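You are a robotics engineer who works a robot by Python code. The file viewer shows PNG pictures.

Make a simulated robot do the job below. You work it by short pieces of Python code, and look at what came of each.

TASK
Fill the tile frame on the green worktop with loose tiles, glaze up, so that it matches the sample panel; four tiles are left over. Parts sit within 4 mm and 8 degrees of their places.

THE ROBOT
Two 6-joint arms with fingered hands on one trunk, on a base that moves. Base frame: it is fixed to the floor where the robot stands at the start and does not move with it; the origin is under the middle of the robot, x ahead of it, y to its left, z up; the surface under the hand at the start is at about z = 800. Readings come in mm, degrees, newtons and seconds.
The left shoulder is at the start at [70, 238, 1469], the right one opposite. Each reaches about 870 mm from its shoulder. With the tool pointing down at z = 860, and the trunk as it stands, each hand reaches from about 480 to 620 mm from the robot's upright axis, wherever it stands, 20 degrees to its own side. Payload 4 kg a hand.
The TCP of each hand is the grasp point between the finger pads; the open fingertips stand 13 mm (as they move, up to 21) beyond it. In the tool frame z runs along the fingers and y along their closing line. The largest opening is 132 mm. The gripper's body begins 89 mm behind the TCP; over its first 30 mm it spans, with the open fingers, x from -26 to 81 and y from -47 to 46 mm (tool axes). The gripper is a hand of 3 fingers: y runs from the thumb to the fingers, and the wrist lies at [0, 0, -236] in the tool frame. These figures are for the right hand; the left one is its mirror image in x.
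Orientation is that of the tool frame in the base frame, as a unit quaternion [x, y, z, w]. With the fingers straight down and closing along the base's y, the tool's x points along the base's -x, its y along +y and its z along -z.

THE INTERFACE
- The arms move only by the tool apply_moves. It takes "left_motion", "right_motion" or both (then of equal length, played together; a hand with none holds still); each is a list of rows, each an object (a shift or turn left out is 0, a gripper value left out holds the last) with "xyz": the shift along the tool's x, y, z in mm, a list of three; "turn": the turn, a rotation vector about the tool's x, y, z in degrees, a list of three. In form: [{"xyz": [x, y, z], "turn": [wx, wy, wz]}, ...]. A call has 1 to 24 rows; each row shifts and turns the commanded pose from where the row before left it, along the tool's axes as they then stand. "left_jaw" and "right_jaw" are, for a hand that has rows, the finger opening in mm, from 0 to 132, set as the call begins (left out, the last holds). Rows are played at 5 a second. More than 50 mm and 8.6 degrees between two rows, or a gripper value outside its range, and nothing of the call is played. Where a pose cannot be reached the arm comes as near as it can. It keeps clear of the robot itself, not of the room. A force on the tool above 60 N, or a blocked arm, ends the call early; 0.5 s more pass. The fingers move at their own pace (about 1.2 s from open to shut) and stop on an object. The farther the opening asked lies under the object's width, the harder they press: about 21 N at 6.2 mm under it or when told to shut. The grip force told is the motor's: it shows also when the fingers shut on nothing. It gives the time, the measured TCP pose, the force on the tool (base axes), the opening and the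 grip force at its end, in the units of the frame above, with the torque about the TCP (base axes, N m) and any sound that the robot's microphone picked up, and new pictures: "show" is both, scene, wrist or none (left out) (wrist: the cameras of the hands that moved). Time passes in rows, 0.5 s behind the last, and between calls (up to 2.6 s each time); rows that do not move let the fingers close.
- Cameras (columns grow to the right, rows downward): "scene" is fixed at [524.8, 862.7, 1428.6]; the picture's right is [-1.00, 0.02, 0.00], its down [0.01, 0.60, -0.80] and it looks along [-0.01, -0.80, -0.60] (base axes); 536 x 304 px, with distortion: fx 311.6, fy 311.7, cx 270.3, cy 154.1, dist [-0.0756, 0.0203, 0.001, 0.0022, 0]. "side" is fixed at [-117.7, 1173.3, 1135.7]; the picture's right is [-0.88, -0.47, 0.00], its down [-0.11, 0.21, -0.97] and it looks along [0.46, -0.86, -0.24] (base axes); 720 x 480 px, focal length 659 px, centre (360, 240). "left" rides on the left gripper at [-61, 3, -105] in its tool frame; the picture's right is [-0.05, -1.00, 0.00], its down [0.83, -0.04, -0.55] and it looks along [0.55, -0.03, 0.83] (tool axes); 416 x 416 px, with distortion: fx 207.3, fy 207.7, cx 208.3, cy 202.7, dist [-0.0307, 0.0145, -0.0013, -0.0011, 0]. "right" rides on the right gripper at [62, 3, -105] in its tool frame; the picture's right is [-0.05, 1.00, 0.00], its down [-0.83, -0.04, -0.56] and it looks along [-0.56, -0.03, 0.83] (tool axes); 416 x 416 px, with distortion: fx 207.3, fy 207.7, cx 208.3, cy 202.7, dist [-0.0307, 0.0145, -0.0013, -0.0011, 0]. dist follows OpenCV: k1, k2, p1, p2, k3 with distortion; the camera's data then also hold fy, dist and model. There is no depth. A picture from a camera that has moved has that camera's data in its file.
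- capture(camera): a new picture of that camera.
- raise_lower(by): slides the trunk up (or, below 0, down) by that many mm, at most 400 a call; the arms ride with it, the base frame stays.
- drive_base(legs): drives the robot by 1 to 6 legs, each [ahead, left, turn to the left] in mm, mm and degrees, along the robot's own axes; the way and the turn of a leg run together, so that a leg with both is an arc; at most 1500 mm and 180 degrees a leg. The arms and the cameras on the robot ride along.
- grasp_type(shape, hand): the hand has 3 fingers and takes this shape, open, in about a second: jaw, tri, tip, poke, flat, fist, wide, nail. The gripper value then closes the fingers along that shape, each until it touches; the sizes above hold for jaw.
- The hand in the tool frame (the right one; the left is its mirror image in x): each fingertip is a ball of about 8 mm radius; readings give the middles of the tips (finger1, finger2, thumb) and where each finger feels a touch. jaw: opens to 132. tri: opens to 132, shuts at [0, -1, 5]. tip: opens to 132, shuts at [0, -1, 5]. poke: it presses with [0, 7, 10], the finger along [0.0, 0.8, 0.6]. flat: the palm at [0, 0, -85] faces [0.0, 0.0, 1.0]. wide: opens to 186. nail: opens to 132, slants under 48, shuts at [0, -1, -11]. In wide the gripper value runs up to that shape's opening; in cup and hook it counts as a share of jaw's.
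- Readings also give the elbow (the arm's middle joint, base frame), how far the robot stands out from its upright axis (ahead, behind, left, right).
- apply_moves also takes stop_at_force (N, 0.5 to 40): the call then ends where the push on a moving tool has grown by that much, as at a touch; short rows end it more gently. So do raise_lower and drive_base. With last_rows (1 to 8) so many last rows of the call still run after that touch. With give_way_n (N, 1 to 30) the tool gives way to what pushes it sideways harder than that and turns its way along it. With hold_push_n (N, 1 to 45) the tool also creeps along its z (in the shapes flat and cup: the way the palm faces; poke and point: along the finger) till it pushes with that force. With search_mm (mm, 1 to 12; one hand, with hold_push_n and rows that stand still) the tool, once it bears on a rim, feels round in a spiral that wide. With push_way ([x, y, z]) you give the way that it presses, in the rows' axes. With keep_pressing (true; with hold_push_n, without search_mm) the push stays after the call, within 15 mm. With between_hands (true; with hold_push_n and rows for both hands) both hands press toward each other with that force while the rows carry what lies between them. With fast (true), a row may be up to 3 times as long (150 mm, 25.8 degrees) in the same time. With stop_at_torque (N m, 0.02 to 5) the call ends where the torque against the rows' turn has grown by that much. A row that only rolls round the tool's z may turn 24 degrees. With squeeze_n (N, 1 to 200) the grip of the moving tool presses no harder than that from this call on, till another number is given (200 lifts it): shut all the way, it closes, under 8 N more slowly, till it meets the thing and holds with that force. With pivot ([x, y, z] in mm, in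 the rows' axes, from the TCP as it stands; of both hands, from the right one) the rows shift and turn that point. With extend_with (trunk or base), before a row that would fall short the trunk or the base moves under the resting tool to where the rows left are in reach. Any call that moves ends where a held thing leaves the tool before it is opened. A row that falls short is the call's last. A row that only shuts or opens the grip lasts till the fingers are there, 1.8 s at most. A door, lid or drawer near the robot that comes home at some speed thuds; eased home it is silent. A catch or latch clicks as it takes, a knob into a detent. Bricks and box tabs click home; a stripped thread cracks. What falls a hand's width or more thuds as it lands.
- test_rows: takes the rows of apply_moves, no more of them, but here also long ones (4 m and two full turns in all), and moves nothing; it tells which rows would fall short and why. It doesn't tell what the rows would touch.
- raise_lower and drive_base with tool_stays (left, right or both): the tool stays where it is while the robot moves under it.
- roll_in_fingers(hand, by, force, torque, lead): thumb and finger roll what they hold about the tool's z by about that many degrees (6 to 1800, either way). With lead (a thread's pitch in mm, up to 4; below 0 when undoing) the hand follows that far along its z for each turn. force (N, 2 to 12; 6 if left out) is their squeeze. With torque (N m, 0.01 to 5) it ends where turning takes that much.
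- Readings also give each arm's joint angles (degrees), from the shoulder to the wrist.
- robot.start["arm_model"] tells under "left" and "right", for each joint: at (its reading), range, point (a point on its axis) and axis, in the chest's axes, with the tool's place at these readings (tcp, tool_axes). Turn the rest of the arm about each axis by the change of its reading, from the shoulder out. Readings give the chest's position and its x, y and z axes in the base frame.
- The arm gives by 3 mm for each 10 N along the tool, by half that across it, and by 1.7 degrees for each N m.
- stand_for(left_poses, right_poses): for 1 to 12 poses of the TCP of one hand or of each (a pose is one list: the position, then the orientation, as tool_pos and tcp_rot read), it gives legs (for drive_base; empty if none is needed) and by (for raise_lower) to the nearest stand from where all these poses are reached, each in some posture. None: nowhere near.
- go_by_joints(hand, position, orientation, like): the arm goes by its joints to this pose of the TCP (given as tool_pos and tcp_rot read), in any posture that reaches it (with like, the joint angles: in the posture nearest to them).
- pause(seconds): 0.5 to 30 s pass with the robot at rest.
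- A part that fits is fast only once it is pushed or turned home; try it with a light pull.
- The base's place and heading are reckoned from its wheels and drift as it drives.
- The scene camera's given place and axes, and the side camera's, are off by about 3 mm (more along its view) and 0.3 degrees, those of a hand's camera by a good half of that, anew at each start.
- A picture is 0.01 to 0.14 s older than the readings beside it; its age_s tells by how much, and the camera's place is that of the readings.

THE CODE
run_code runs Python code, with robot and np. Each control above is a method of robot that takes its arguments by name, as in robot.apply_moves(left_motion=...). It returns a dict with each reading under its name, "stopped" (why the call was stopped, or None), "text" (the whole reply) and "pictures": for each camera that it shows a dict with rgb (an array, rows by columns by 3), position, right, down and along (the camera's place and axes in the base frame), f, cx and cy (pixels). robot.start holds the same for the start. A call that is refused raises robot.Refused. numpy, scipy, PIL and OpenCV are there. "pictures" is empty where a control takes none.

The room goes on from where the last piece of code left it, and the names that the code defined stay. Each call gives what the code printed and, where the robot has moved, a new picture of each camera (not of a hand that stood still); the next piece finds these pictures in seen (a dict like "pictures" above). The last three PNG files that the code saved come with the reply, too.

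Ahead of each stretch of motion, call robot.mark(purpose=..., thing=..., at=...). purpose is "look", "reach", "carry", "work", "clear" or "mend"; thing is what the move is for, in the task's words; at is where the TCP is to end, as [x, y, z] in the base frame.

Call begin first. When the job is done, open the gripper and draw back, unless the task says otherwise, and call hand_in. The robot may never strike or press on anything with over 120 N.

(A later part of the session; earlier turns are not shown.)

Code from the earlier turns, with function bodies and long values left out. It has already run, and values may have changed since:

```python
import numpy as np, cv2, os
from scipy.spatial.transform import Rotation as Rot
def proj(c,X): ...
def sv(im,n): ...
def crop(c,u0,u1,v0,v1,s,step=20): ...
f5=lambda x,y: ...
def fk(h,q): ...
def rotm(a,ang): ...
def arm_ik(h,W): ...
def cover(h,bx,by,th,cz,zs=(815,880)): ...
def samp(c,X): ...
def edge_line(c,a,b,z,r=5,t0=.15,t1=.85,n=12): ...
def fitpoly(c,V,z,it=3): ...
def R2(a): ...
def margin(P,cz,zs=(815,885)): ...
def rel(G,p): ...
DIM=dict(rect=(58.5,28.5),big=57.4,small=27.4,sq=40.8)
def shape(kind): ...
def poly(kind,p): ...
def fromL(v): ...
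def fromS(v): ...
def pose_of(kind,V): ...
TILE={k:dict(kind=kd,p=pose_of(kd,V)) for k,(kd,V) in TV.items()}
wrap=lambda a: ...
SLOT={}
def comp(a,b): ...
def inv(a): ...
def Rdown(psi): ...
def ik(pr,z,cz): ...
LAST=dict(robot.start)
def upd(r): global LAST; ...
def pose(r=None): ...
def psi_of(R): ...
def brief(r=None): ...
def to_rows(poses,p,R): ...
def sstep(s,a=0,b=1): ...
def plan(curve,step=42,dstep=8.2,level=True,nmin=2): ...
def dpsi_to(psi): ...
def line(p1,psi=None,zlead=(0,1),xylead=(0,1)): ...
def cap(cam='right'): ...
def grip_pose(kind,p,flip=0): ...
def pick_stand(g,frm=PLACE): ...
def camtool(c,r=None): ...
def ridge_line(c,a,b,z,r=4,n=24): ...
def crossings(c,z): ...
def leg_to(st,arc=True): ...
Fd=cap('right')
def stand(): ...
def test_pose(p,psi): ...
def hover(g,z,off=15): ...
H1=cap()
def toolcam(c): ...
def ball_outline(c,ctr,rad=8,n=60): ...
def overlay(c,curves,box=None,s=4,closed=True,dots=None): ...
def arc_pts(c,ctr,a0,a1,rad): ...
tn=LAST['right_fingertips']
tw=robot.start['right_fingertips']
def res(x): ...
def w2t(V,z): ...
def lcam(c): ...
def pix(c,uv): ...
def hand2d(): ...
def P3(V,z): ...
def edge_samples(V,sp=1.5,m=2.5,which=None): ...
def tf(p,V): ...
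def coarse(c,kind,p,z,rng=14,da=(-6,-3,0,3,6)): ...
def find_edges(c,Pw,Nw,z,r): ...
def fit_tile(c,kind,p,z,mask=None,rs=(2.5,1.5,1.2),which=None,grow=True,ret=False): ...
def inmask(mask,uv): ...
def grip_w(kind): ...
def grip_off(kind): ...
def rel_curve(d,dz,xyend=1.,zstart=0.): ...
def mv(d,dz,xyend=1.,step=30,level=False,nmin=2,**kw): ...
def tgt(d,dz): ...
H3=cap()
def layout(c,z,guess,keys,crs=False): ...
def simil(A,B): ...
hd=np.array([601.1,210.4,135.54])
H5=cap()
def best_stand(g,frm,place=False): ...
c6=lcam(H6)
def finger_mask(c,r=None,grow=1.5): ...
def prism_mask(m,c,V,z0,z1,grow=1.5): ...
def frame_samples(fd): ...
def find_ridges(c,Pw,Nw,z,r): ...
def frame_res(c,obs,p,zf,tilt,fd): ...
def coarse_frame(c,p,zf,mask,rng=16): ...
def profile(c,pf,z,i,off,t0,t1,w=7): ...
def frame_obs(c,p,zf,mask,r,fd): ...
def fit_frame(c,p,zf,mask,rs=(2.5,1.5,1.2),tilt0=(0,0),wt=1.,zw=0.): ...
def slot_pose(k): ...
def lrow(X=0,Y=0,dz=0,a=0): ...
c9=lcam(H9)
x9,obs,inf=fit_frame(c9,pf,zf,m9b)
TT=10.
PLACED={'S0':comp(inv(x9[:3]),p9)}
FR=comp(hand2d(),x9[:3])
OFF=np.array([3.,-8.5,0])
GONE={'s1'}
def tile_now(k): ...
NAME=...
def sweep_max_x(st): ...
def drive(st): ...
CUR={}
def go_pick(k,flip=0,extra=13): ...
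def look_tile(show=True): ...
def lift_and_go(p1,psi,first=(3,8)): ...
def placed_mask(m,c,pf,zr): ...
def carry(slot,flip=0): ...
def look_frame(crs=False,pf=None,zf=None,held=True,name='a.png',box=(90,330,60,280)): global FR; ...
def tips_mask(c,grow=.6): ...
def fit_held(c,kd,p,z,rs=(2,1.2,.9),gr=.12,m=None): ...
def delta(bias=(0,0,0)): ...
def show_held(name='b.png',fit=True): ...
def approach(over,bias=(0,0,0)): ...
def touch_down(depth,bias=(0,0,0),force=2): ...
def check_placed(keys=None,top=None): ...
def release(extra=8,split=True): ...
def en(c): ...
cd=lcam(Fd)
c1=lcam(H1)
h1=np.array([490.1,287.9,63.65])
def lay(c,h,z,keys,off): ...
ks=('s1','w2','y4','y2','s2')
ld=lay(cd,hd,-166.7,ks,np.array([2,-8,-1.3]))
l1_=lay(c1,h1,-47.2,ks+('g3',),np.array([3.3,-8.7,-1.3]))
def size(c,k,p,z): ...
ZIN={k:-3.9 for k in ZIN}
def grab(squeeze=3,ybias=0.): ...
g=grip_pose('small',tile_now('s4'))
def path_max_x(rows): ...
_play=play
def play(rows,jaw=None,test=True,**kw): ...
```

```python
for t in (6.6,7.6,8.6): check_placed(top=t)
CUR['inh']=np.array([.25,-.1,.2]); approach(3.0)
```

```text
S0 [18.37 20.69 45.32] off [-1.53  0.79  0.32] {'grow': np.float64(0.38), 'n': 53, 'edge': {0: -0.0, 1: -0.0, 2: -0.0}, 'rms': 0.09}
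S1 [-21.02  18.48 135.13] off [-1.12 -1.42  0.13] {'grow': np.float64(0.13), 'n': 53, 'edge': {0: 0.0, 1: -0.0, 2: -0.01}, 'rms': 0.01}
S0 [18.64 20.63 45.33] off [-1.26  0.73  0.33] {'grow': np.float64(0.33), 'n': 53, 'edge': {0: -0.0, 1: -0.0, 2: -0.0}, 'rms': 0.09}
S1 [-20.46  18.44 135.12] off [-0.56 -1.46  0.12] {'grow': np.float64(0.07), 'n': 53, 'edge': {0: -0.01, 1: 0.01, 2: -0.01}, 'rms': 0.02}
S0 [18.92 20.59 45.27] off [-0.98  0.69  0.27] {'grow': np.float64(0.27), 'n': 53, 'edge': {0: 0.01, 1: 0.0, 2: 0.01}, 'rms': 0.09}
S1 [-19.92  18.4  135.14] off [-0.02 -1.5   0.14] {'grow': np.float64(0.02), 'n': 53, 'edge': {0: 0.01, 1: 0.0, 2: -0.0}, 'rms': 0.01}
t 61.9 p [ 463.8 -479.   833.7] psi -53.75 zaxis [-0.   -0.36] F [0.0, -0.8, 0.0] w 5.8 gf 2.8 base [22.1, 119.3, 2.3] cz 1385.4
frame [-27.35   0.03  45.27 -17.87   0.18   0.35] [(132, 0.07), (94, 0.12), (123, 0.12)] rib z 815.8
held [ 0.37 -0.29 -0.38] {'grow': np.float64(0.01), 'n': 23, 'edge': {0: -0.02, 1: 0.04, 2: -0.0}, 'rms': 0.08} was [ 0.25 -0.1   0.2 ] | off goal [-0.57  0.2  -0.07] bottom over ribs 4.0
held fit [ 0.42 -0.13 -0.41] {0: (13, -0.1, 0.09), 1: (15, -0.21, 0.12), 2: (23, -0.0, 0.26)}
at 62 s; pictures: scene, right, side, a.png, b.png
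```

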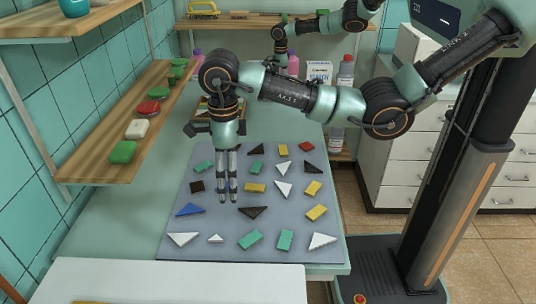

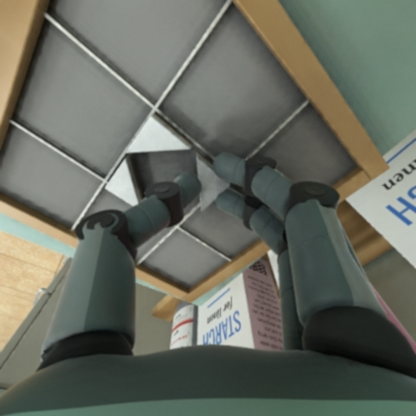

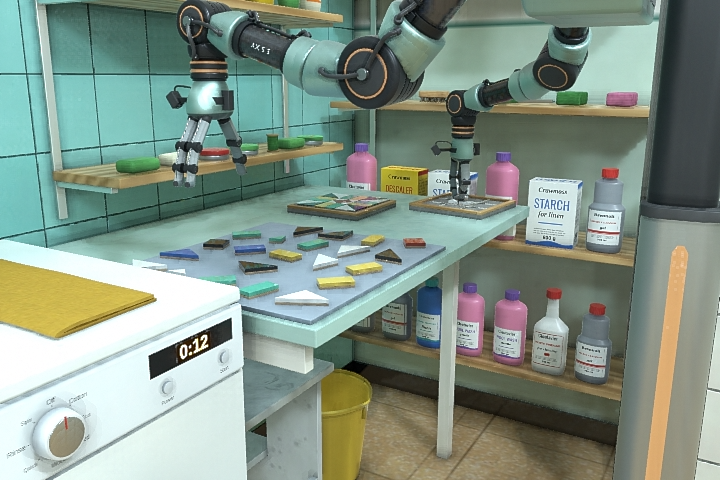

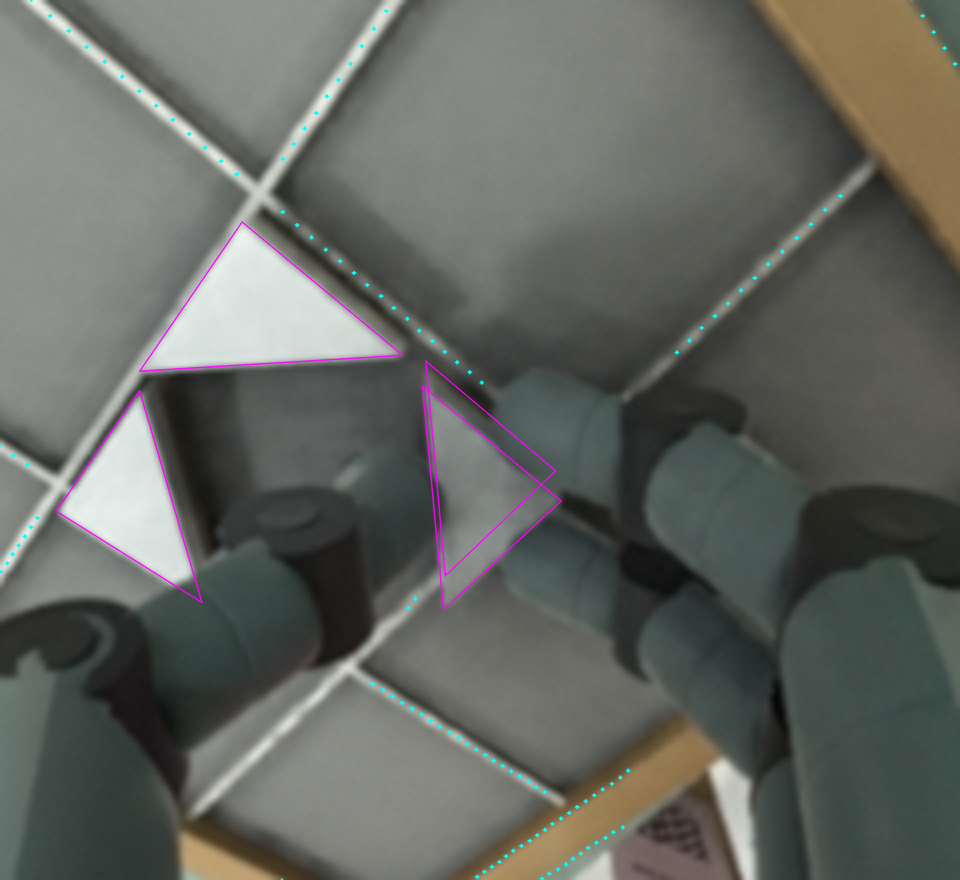

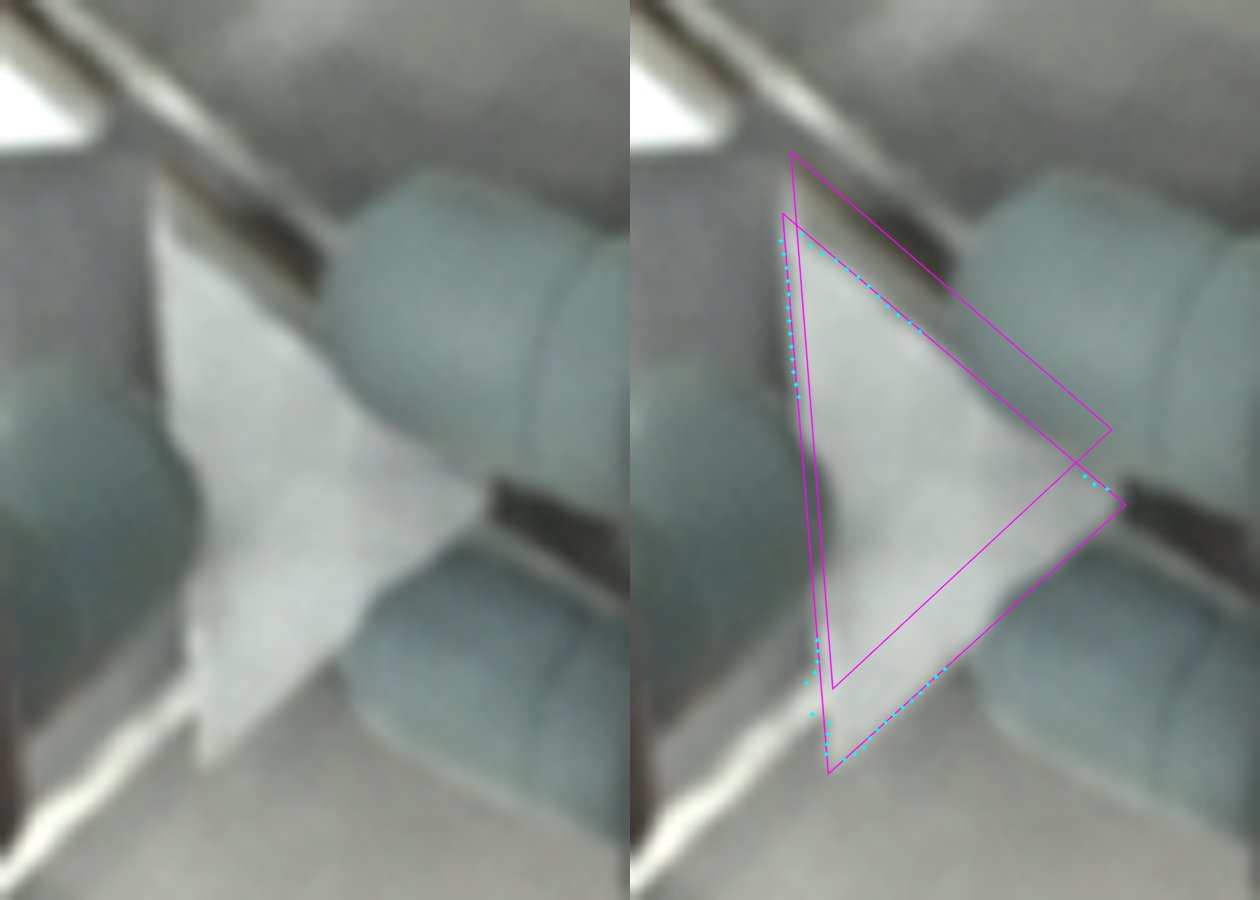

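```python
TOP=8.0; PLACED['S0']=np.array([18.75,20.55,45.3]); PLACED['S1']=np.array([-20.3,18.55,135.1])
CUR['inh']=np.array([.38,-.2,-.35]); touch_down(4.5)
```

```text
corr [0.41 0.36 0.62]
STOPPED: stopped in row 7 (right hand): the force on the tool changed by as much as was asked; the commanded pose now lies on the row's line, as far along as the tool got
t 63.7 p [ 464.5 -478.9  827.7] psi -53.27 zaxis [ 0.11 -0.33] F [-1.1, 0.6, 0.7] w 6.1 gf 3.1 base [22.1, 119.3, 2.3] cz 1385.3
frame [-28.45  -0.89  44.74 -13.74   0.15   0.33] [(122, 0.1), (85, 0.14), (114, 0.13)] rib z 814.0
held [ 0.27 -0.5  -0.54] {'grow': np.float64(-0.07), 'n': 26, 'edge': {0: -0.0, 1: -0.0, 2: -0.01}, 'rms': 0.09} was [ 0.38 -0.2  -0.35] | off goal [ 1.06  0.1  -0.09] bottom over ribs -0.2
held fit [ 0.42 -0.13 -0.42] {0: (13, -0.1, 0.09), 1: (14, -0.5, 0.16), 2: (25, -0.01, 0.09)}
at 64 s; pictures: scene, right, side, a.png, b.png
```

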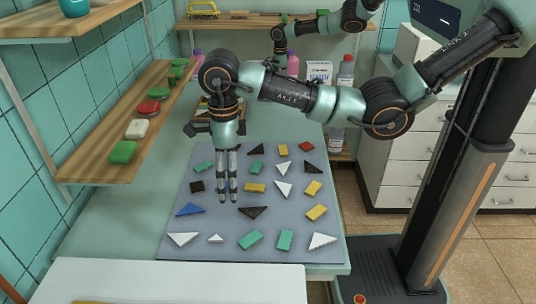

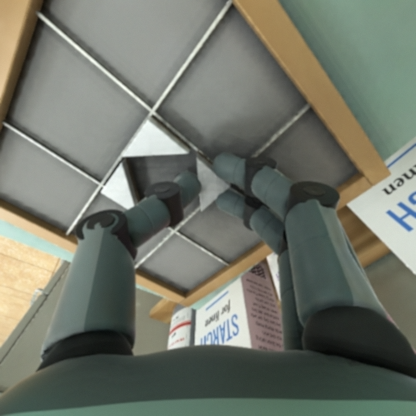

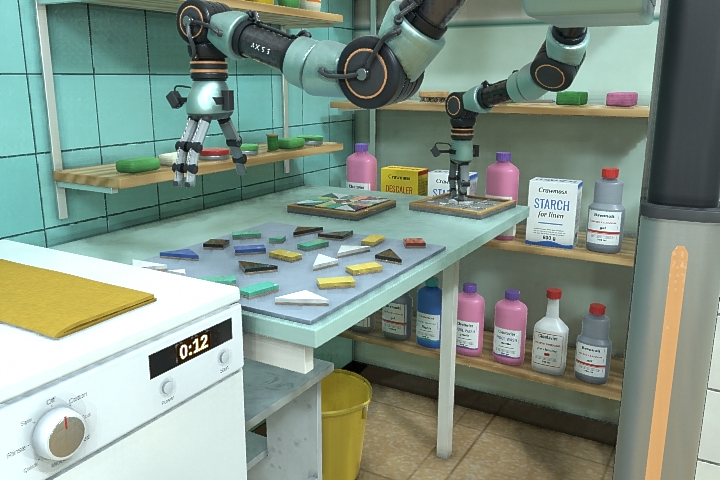

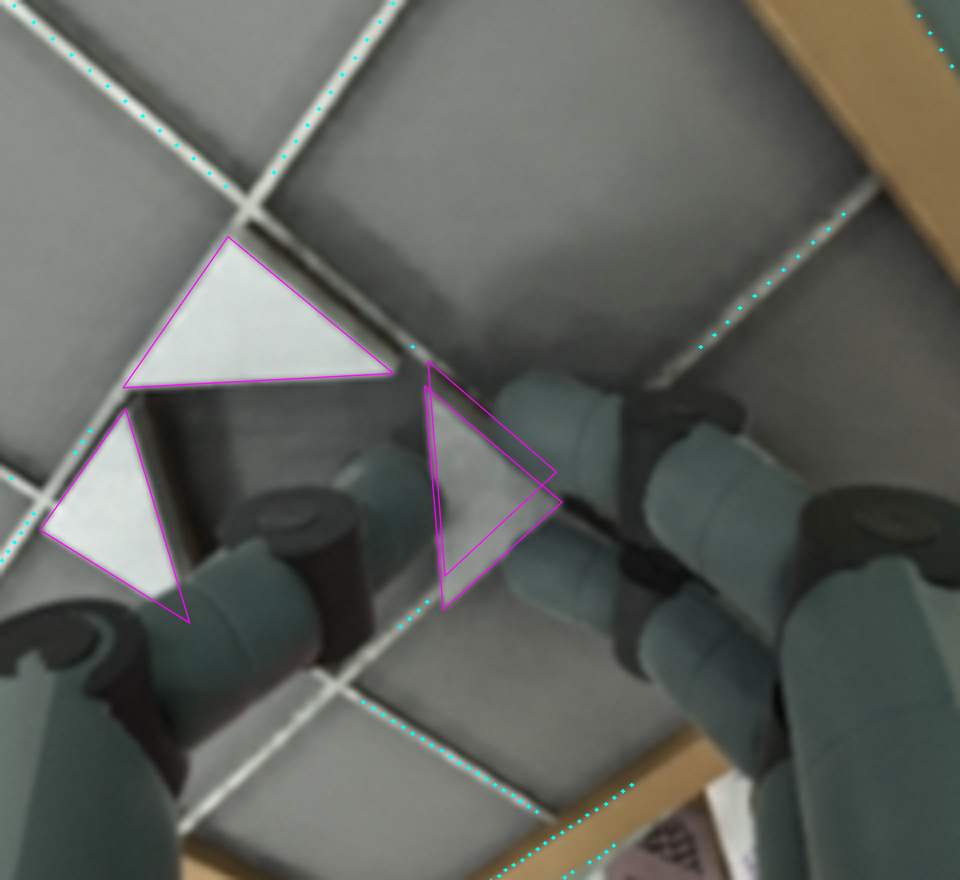

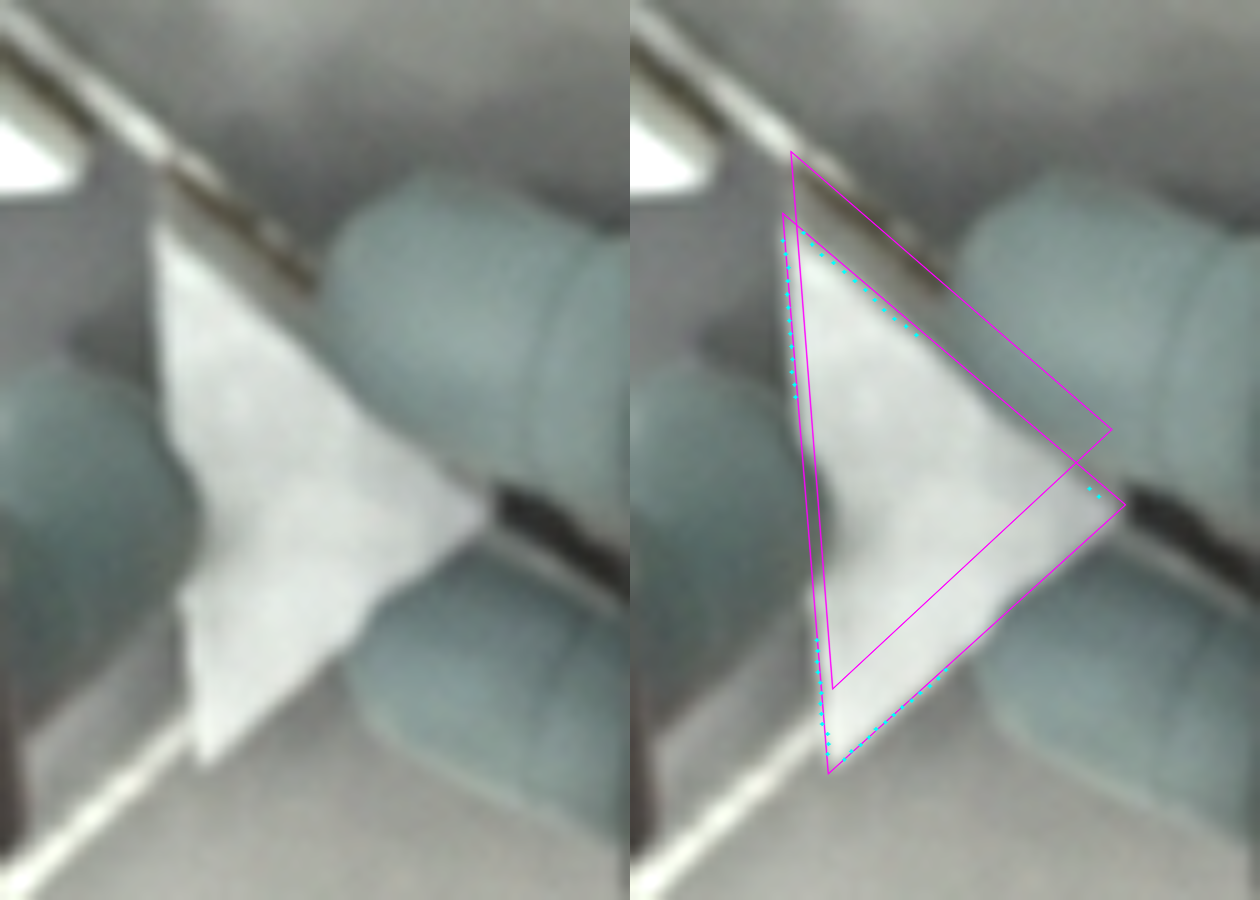

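```python
def nudge(bias=(0,0,0),dz=0.,gain=1.):
    d=delta(bias)*gain; x=CUR['x']; print('corr',d.round(2)); play([lrow(d[0],d[1],dz,d[2])],test=False); brief()
    look_frame(pf=comp(inv(d),x[:3]),zf=x[3]-dz); show_held()
nudge()
```

```text
corr [-0.68 -0.82  0.09]
t 64.1 p [ 464.  -478.8  827.4] psi -53.27 zaxis [ 0.11 -0.33] F [0.5, -0.9, 0.2] w 6.1 gf 3.1 base [22.1, 119.3, 2.3] cz 1385.4
frame [-28.07  -0.45  44.72 -13.41   0.16   0.35] [(126, 0.09), (85, 0.13), (112, 0.12)] rib z 814.0
held [ 0.19 -0.55 -0.56] {'grow': np.float64(-0.11), 'n': 25, 'edge': {0: -0.02, 1: 0.01, 2: 0.0}, 'rms': 0.08} was [ 0.38 -0.2  -0.35] | off goal [ 0.49  0.06 -0.07] bottom over ribs -0.5
held fit [ 0.39 -0.08 -0.42] {0: (13, -0.1, 0.13), 1: (14, -0.66, 0.14), 2: (23, -0.08, 0.21)}
at 64 s; pictures: scene, side, a.png, b.png
```

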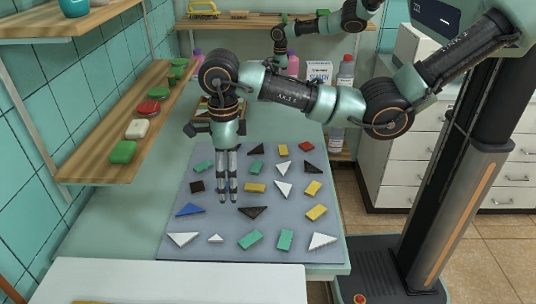

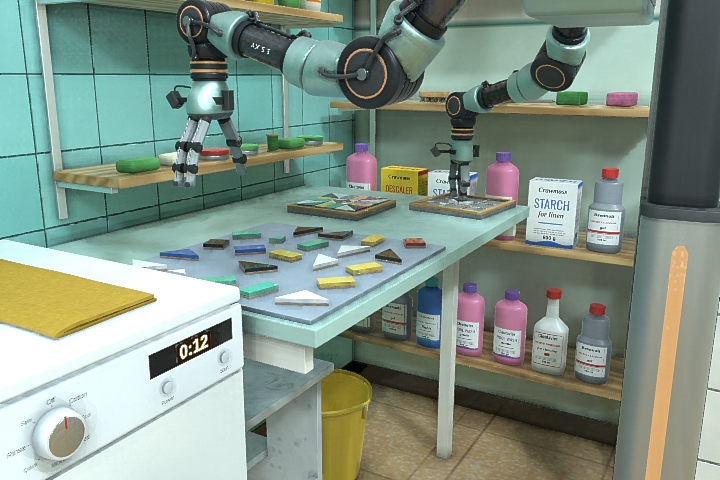

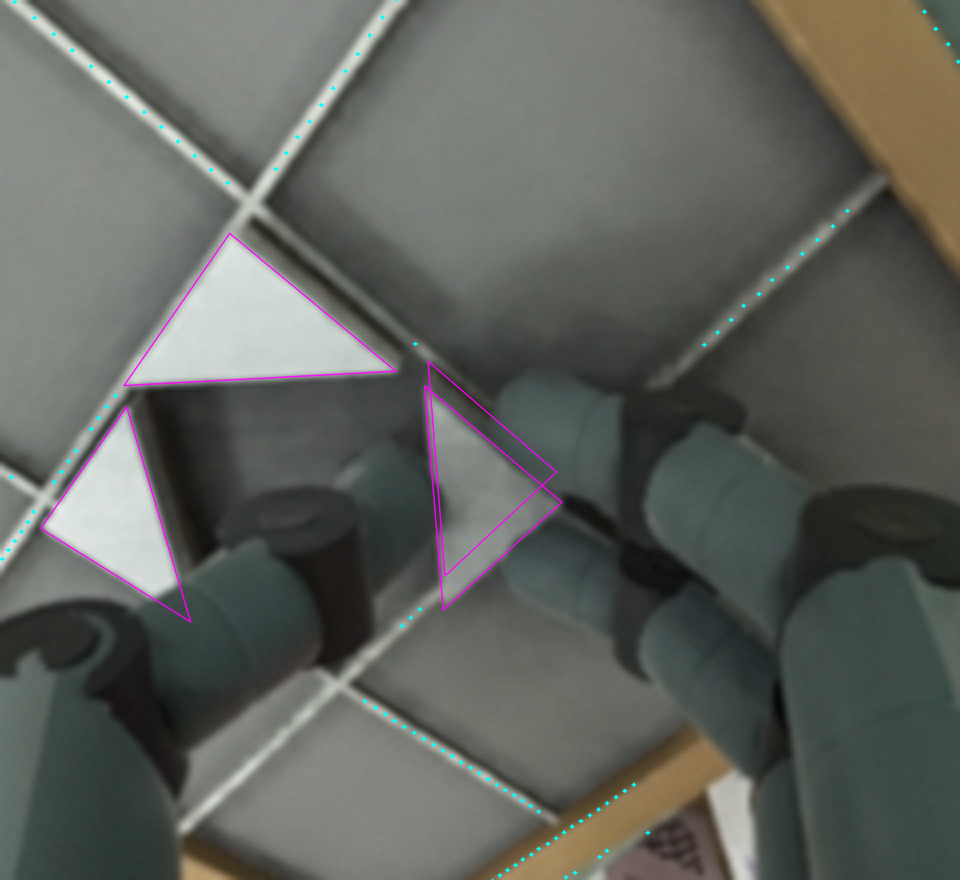

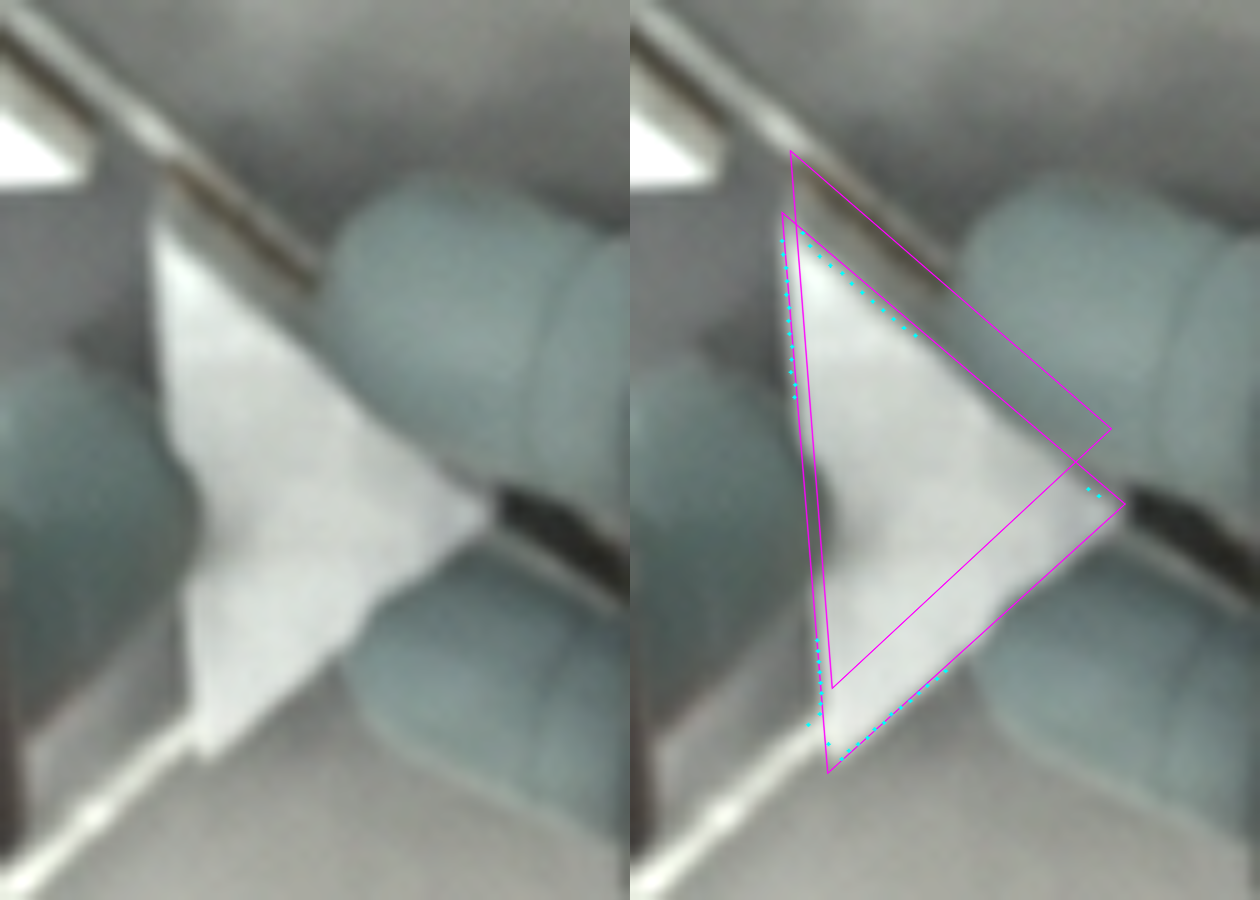

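```python
x=CUR['x']
for i in range(3):
    look_frame(pf=x[:3],zf=x[3]); print(CUR['c']['age_s'])
```

```text
frame [-28.07  -0.46  44.72 -13.41   0.16   0.34] [(129, 0.09), (85, 0.1), (117, 0.09)] rib z 814.0
held [ 0.21 -0.53 -0.49] {'grow': np.float64(-0.13), 'n': 24, 'edge': {0: 0.0, 1: -0.01, 2: 0.01}, 'rms': 0.05} was [ 0.38 -0.2  -0.35] | off goal [ 0.49  0.06 -0.07] bottom over ribs -0.5
0.039
frame [-28.06  -0.44  44.73 -13.41   0.15   0.35] [(130, 0.1), (85, 0.13), (116, 0.12)] rib z 814.0
held [ 0.2  -0.56 -0.46] {'grow': np.float64(-0.1), 'n': 24, 'edge': {0: -0.01, 1: 0.0, 2: -0.01}, 'rms': 0.08} was [ 0.38 -0.2  -0.35] | off goal [ 0.48  0.06 -0.08] bottom over ribs -0.5
0.039
frame [-28.07  -0.46  44.73 -13.43   0.15   0.33] [(129, 0.09), (85, 0.13), (117, 0.09)] rib z 814.0
held [ 0.19 -0.53 -0.57] {'grow': np.float64(-0.12), 'n': 25, 'edge': {0: 0.02, 1: 0.02, 2: 0.02}, 'rms': 0.07} was [ 0.38 -0.2  -0.35] | off goal [ 0.49  0.06 -0.08] bottom over ribs -0.5
0.039
at 64 s; pictures: a.png
```

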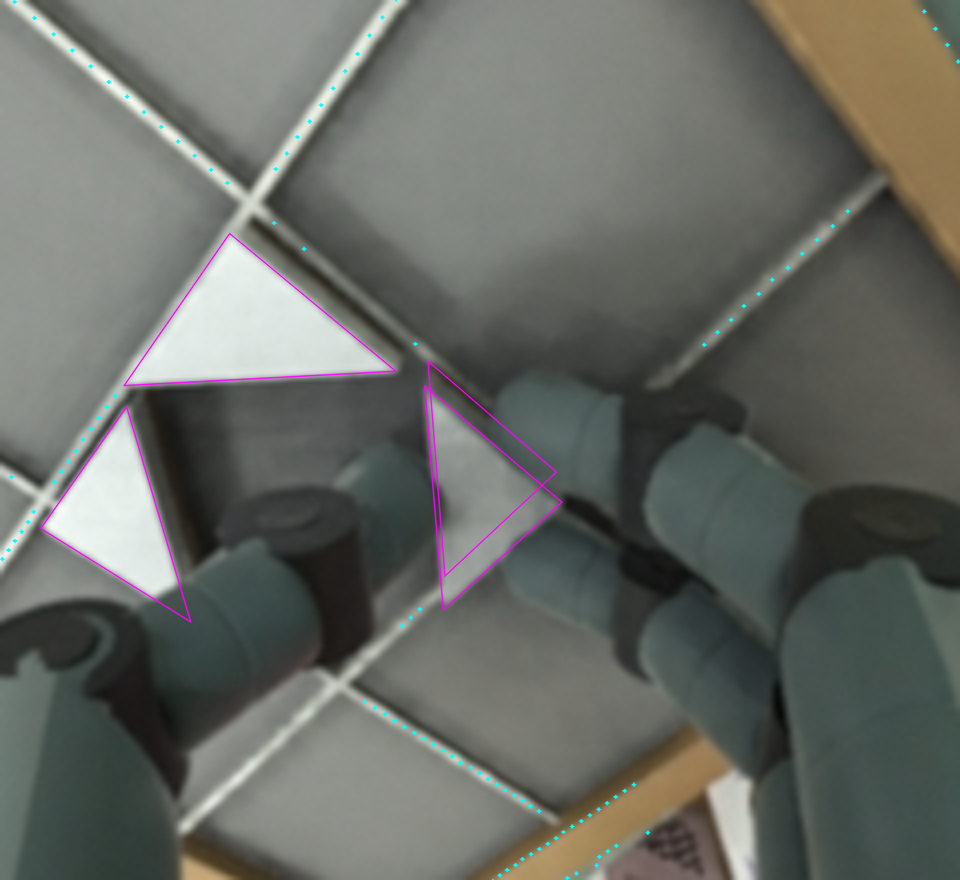

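```python
r=upd(robot.pause(seconds=.5)); print(r['right_mean force']); look_frame(pf=x[:3],zf=x[3])
```

```text
[0.38, -0.32, 1.04]
frame [-28.06  -0.42  44.73 -13.45   0.14   0.33] [(130, 0.1), (84, 0.14), (115, 0.11)] rib z 815.5
held [ 0.23 -0.42 -0.13] {'grow': np.float64(-0.13), 'n': 25, 'edge': {0: -0.03, 1: 0.02, 2: -0.01}, 'rms': 0.02} was [ 0.38 -0.2  -0.35] | off goal [ 0.46  0.04 -0.08] bottom over ribs -0.5
at 65 s; pictures: scene, side, a.png
```

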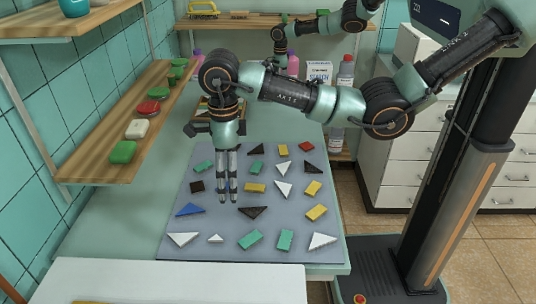

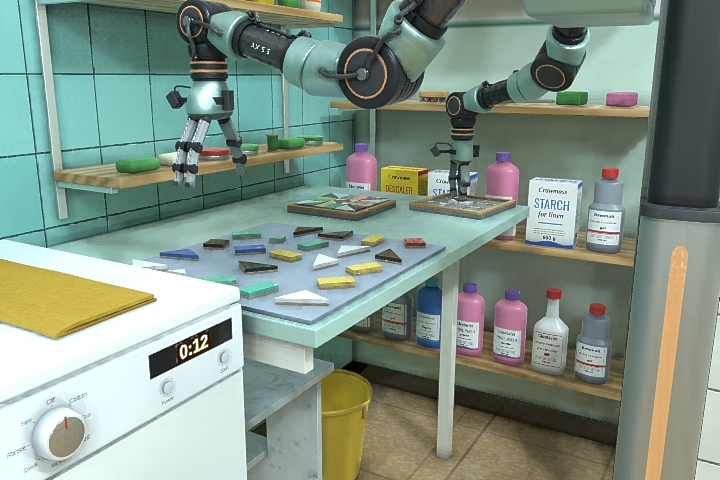

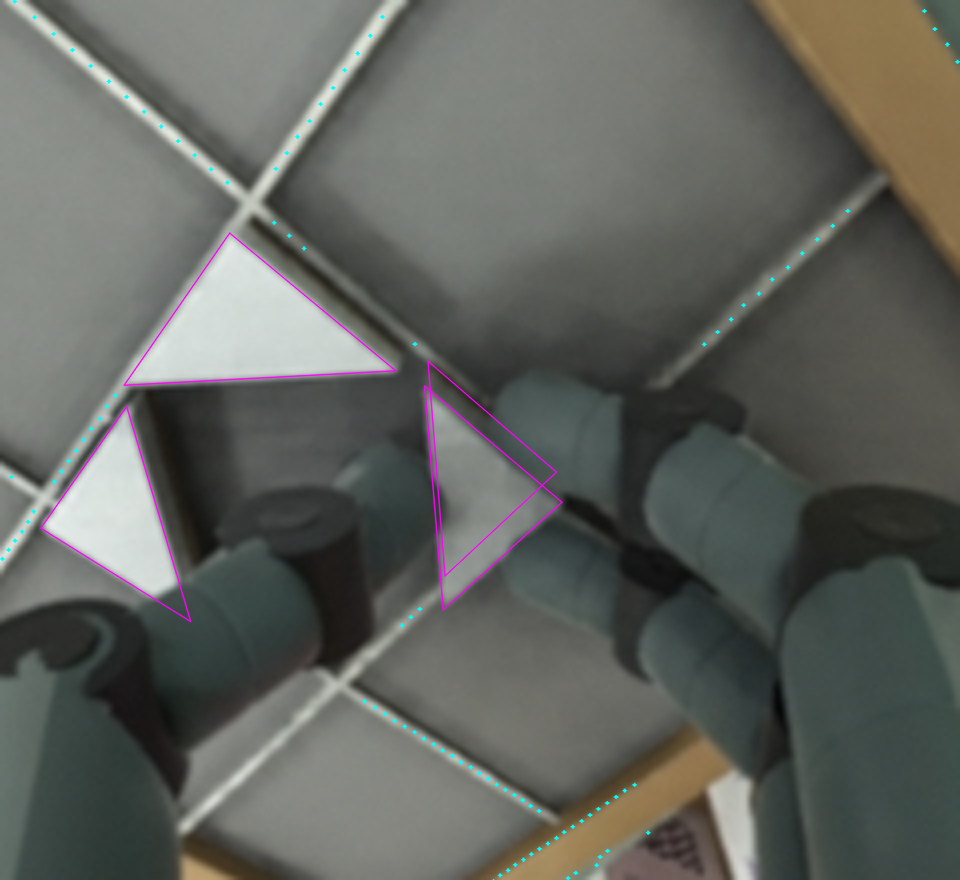

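```python
release(extra=9)
```

```text
t 65.6 p [ 463.9 -478.9  828.4] psi -53.27 zaxis [-0.   -0.36] F [-0.4, 0.4, -0.4] w 13.8 gf 0.1 base [22.1, 119.3, 2.3] cz 1385.3
[[11.8, 15.5, 5.7], [-11.7, 15.9, 6.2], [0.6, -16.9, 5.3]]
frame [-27.87   0.11  44.75 -12.89   0.18   0.29] [(145, 0.08), (82, 0.12), (118, 0.11)] rib z 815.5
before [ 20.36 -19.86 -45.08]
S3 [ 18.63 -20.37 -45.44] off [-1.27 -0.47 -0.44] {'grow': np.float64(-0.11), 'n': 41, 'edge': {0: -0.0, 1: 0.0, 2: 0.0}, 'rms': 0.01}
t 66.9 p [ 453.  -485.4  865.4] psi -53.27 zaxis [ 0.11 -0.33] F [0.8, 0.4, -0.1] w 13.1 gf 0.1 base [22.1, 119.3, 2.3] cz 1385.3
frame [-26.08  12.48  44.79 -49.84   0.17   0.32] [(137, 0.07), (125, 0.09), (158, 0.12)] rib z 815.6
S0 [18.77 20.58 45.27] off [-1.13  0.68  0.27] {'grow': np.float64(0.27), 'n': 53, 'edge': {0: -0.02, 1: -0.01, 2: 0.01}, 'rms': 0.09}
S1 [-20.26  18.44 135.12] off [-0.36 -1.46  0.12] {'grow': np.float64(0.05), 'n': 53, 'edge': {0: 0.0, 1: 0.0, 2: 0.01}, 'rms': 0.01}
S3 [ 18.97 -20.31 -45.44] off [-0.93 -0.41 -0.44] {'grow': np.float64(0.09), 'n': 53, 'edge': {0: -0.01, 1: -0.01, 2: 0.0}, 'rms': 0.09}
at 67 s; pictures: scene, right, side, c.png, a.png
```

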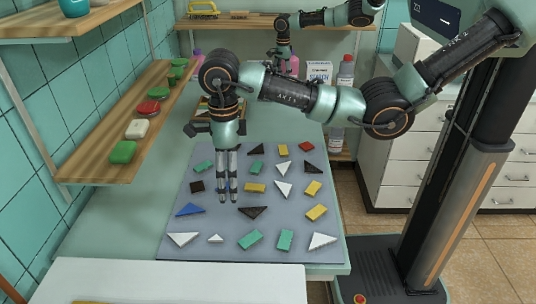

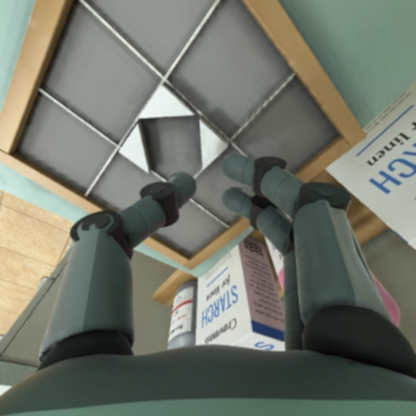

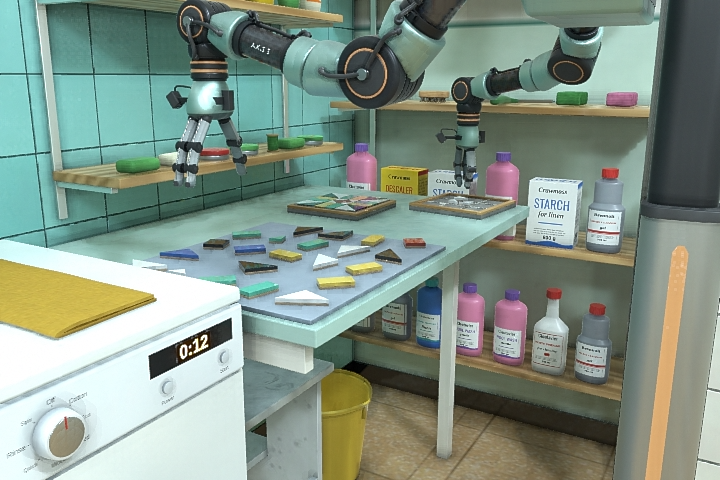

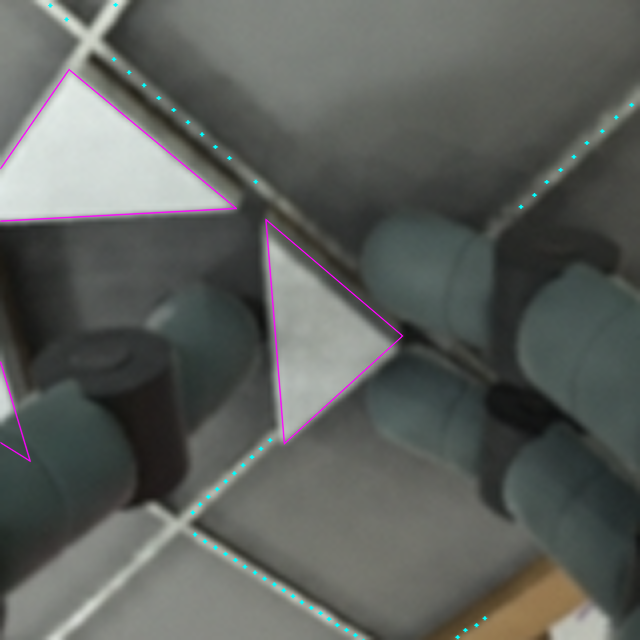

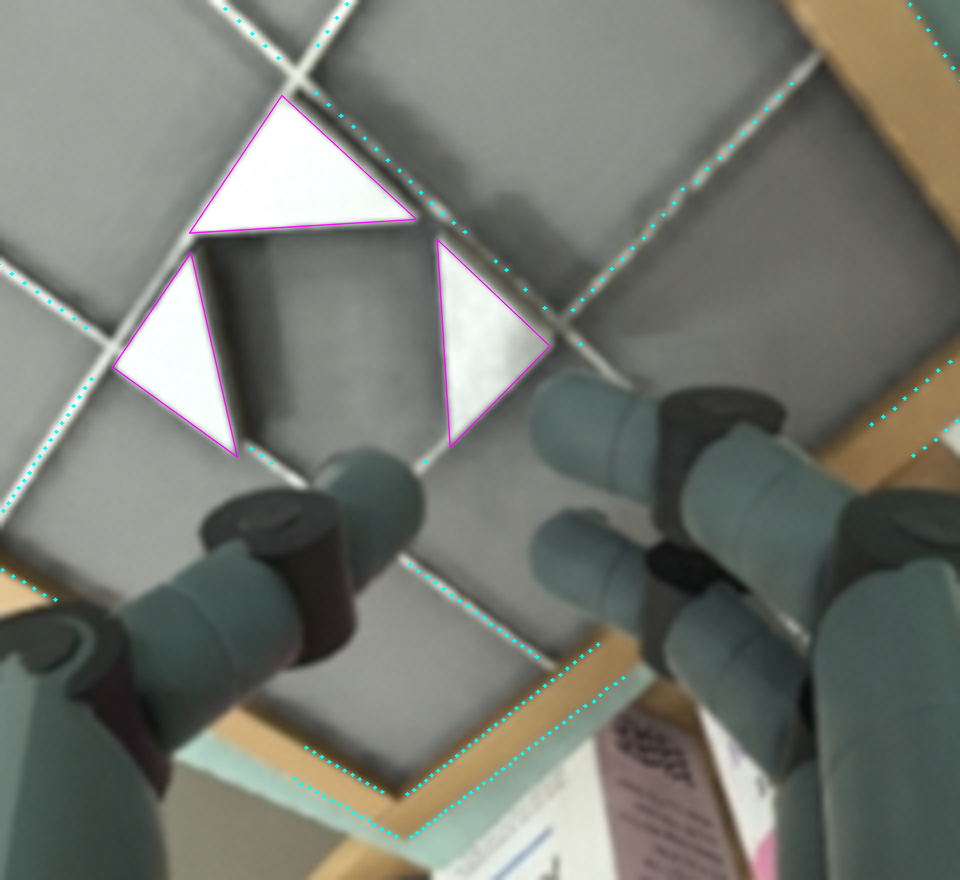

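```python
VIEWS=[(c9,x9,{'right_fingertips':[[12.0,14.7,5.5],[-11.8,14.9,5.1],[0.2,-17.3,4.0]]},None,['S0']),(CUR['c'],CUR['x'],LAST,None,list(PLACED))]
_lf=look_frame
def look_frame(*a,**k):
    _lf(*a,**k); held=k.get('held',True)
    VIEWS.append((CUR['c'],CUR['x'],{'right_fingertips':LAST['right_fingertips']},(CUR['kd'],CUR['inh'].copy(),CUR['zin']) if held else None,list(PLACED)))
go_pick('s3')
```

```text
stand [ 50. 200.  38.] grip [648.6 379.8 -89.3]
t 73.0 p [640.2 378.7 861.1] psi -89.08 zaxis [ 0.23 -0.23] F [0.8, -0.5, 0.0] w 20.8 gf 0.0 base [42.4, 195.4, 36.4] cz 1385.7
tile [ 7.88 11.16 -1.89] expected [ 0.2  8.4 -0.2] {'grow': np.float64(0.11), 'n': 49, 'edge': {0: -0.0, 1: 0.0, 2: 0.01}, 'rms': 0.02}
at 73 s; pictures: scene, right, left, side, a.png
```

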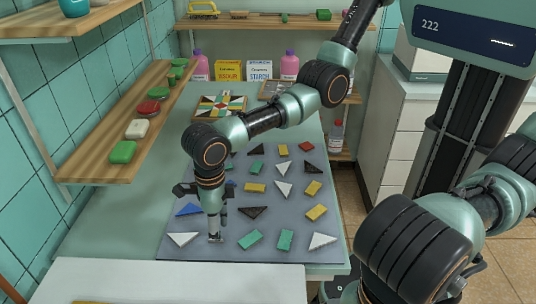

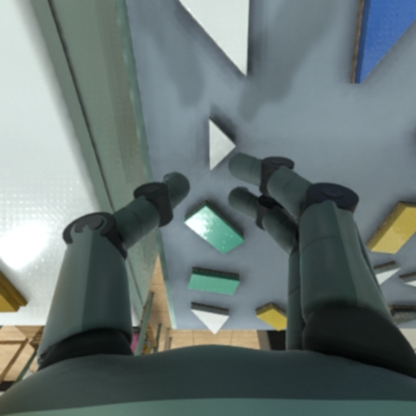

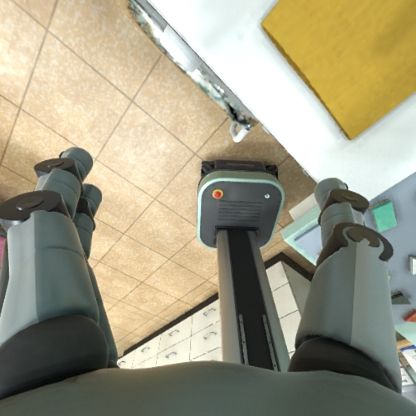

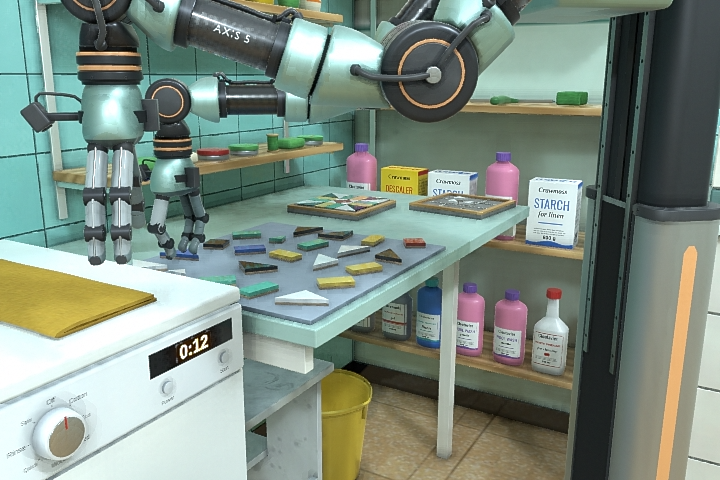

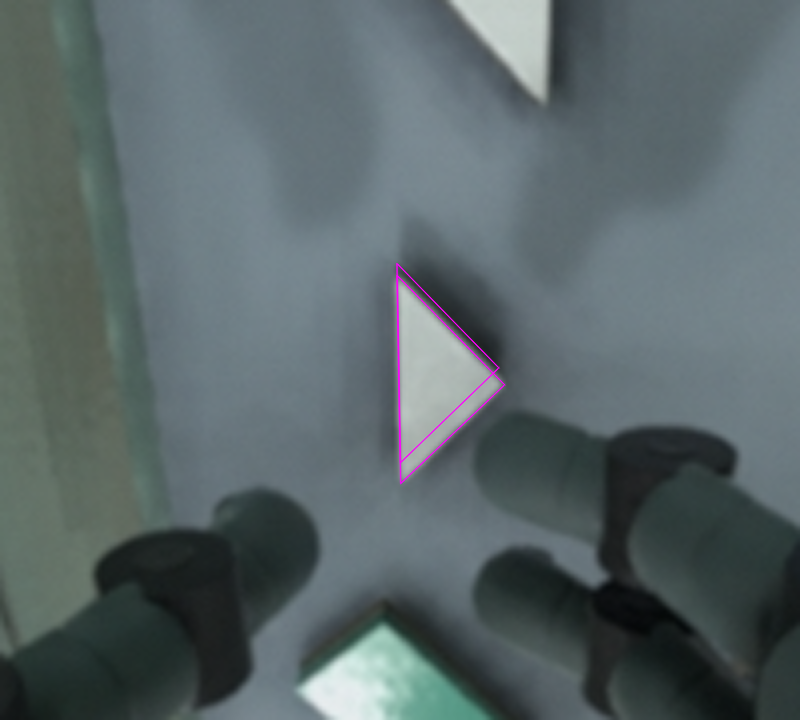

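```python
def sweep_max_x(st,h=None):
    a=stand(); l=np.array(leg_to(st)); hr=comp(inv(a),hand2d() if h is None else h); xs=[]; q=a.copy()
    for i in range(40):
        q=comp(comp(q,(0,0,l[2]/80)),(l[0]/40,l[1]/40,l[2]/80)); hh=comp(q,hr); xs.append(max(hh[0]+55,comp(hh,(0,62,0))[0]+30))
    return max(xs)
def carry(slot,flip=0,zh=864):
    kd=CUR['kd']; CUR.update(slot=slot,sflip=flip,goal=comp(SLOT[slot][1],(0,0,flip)))
    g=comp(comp(FR,CUR['goal']),inv(CUR['inh'])); frm=stand(); frm[1]=min(frm[1],90); st=best_stand(g,frm,True); h=hover(g,zh,10)
    hw=comp(stand(),comp(inv(st),(h[0],h[1],g[2]))); rows=lift_and_go([hw[0],hw[1],zh],hw[2])
    armfirst=max(path_max_x(rows),sweep_max_x(st,hw))<820; print('stand',st,'goal',g.round(1),'arm first',armfirst)
    robot.mark(purpose='carry',thing=NAME[CUR['k'][0]],at=[round(g[0],1),round(g[1],1),829])
    if not armfirst:
        hr=comp(inv(stand()),hw); k=1.
        while True:
            k-=.03; hw=comp(stand(),(hr[0]*k,hr[1]*k,hr[2])); rows=lift_and_go([hw[0],hw[1],zh],hw[2])
            if max(path_max_x(rows),sweep_max_x(st,hw))<820 or k<.75: break
    r=play(rows); brief(); print(r.get('right_touch')); GONE.add(CUR['k']); CUR['c_air']=lcam(cap())
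    assert r['right_gripper_width']>grip_w(kd)-7,'lost'
    drive(st)
    if not armfirst: play(plan(line(h,g[2])))
    brief(); look_frame(True); show_held()
grab(); carry('S2')
```

```text
STOPPED: stopped in row 13 (right hand): the force on the tool changed by as much as was asked; the commanded pose now lies on the row's line, as far along as the tool got
t 76.3 p [649.2 373.  823.2] psi -91.15 zaxis [ 0. -0.] F [0.0, 0.1, 0.1] w 22.3 gf 0.1 base [42.4, 195.4, 36.4] cz 1385.6
rows 8
open [2.01 0.66 0.33] {'grow': np.float64(0.02), 'n': 53, 'edge': {0: -0.01, 1: -0.0, 2: 0.0}, 'rms': 0.01}
t 77.6 p [649.1 373.1 823.4] psi -91.15 zaxis [0.   0.11] F [-0.8, 1.4, 1.1] w 4.9 gf 3.1 base [42.4, 195.4, 36.4] cz 1385.7
[[11.7, 12.1, 5.8], [-12.4, 11.9, 5.4], [-0.1, -13.3, 5.4]] [[7.5, 6.8, 5.4], [-7.0, 7.1, 6.0], [-0.4, -7.4, 7.8]] [0.28, 0.31, 1.9]
shut [1.27 0.4  2.55] {0: (13, -0.1, 0.09), 1: (14, -0.24, 0.1), 2: (29, -0.02, 0.1)}
stand [ 0. 60.  2.] goal [ 425.6 -472.7 -146. ] arm first True
t 80.8 p [693.    3.3 868.1] psi -111.45 zaxis [-0.29 -0.3 ] F [0.1, 0.7, -0.6] w 4.8 gf 3.3 base [42.4, 195.4, 36.4] cz 1384.7
[[6.7, 6.7, 6.5], [-6.8, 7.5, 6.5], [0.1, -5.0, 5.5]]
t 83.6 p [ 419.7 -460.2  867.1] psi -145.95 zaxis [-0.31 -0.09] F [-0.1, 0.2, -0.4] w 6.5 gf 3.2 base [-2.9, 66.9, 1.8] cz 1384.6
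coarse shift [ 1. -4.  0.]
frame [-23.61   9.2  137.45 -52.06   0.12   0.13] [(126, 0.04), (124, 0.12), (178, 0.12)] rib z 815.0
held [ 1.47 -0.23  2.13] {'grow': np.float64(0.05), 'n': 25, 'edge': {0: 0.02, 1: -0.03, 2: 0.02}, 'rms': 0.08} was [1.27 0.4  2.55] | off goal [-4.38  9.56  0.1 ] bottom over ribs 38.2
held fit [ 1.5  -0.21  1.93] {0: (12, 0.01, 0.23), 1: (14, -0.11, 0.16), 2: (26, -0.01, 0.18)}
at 84 s; pictures: scene, right, left, side, a.png, b.png
```

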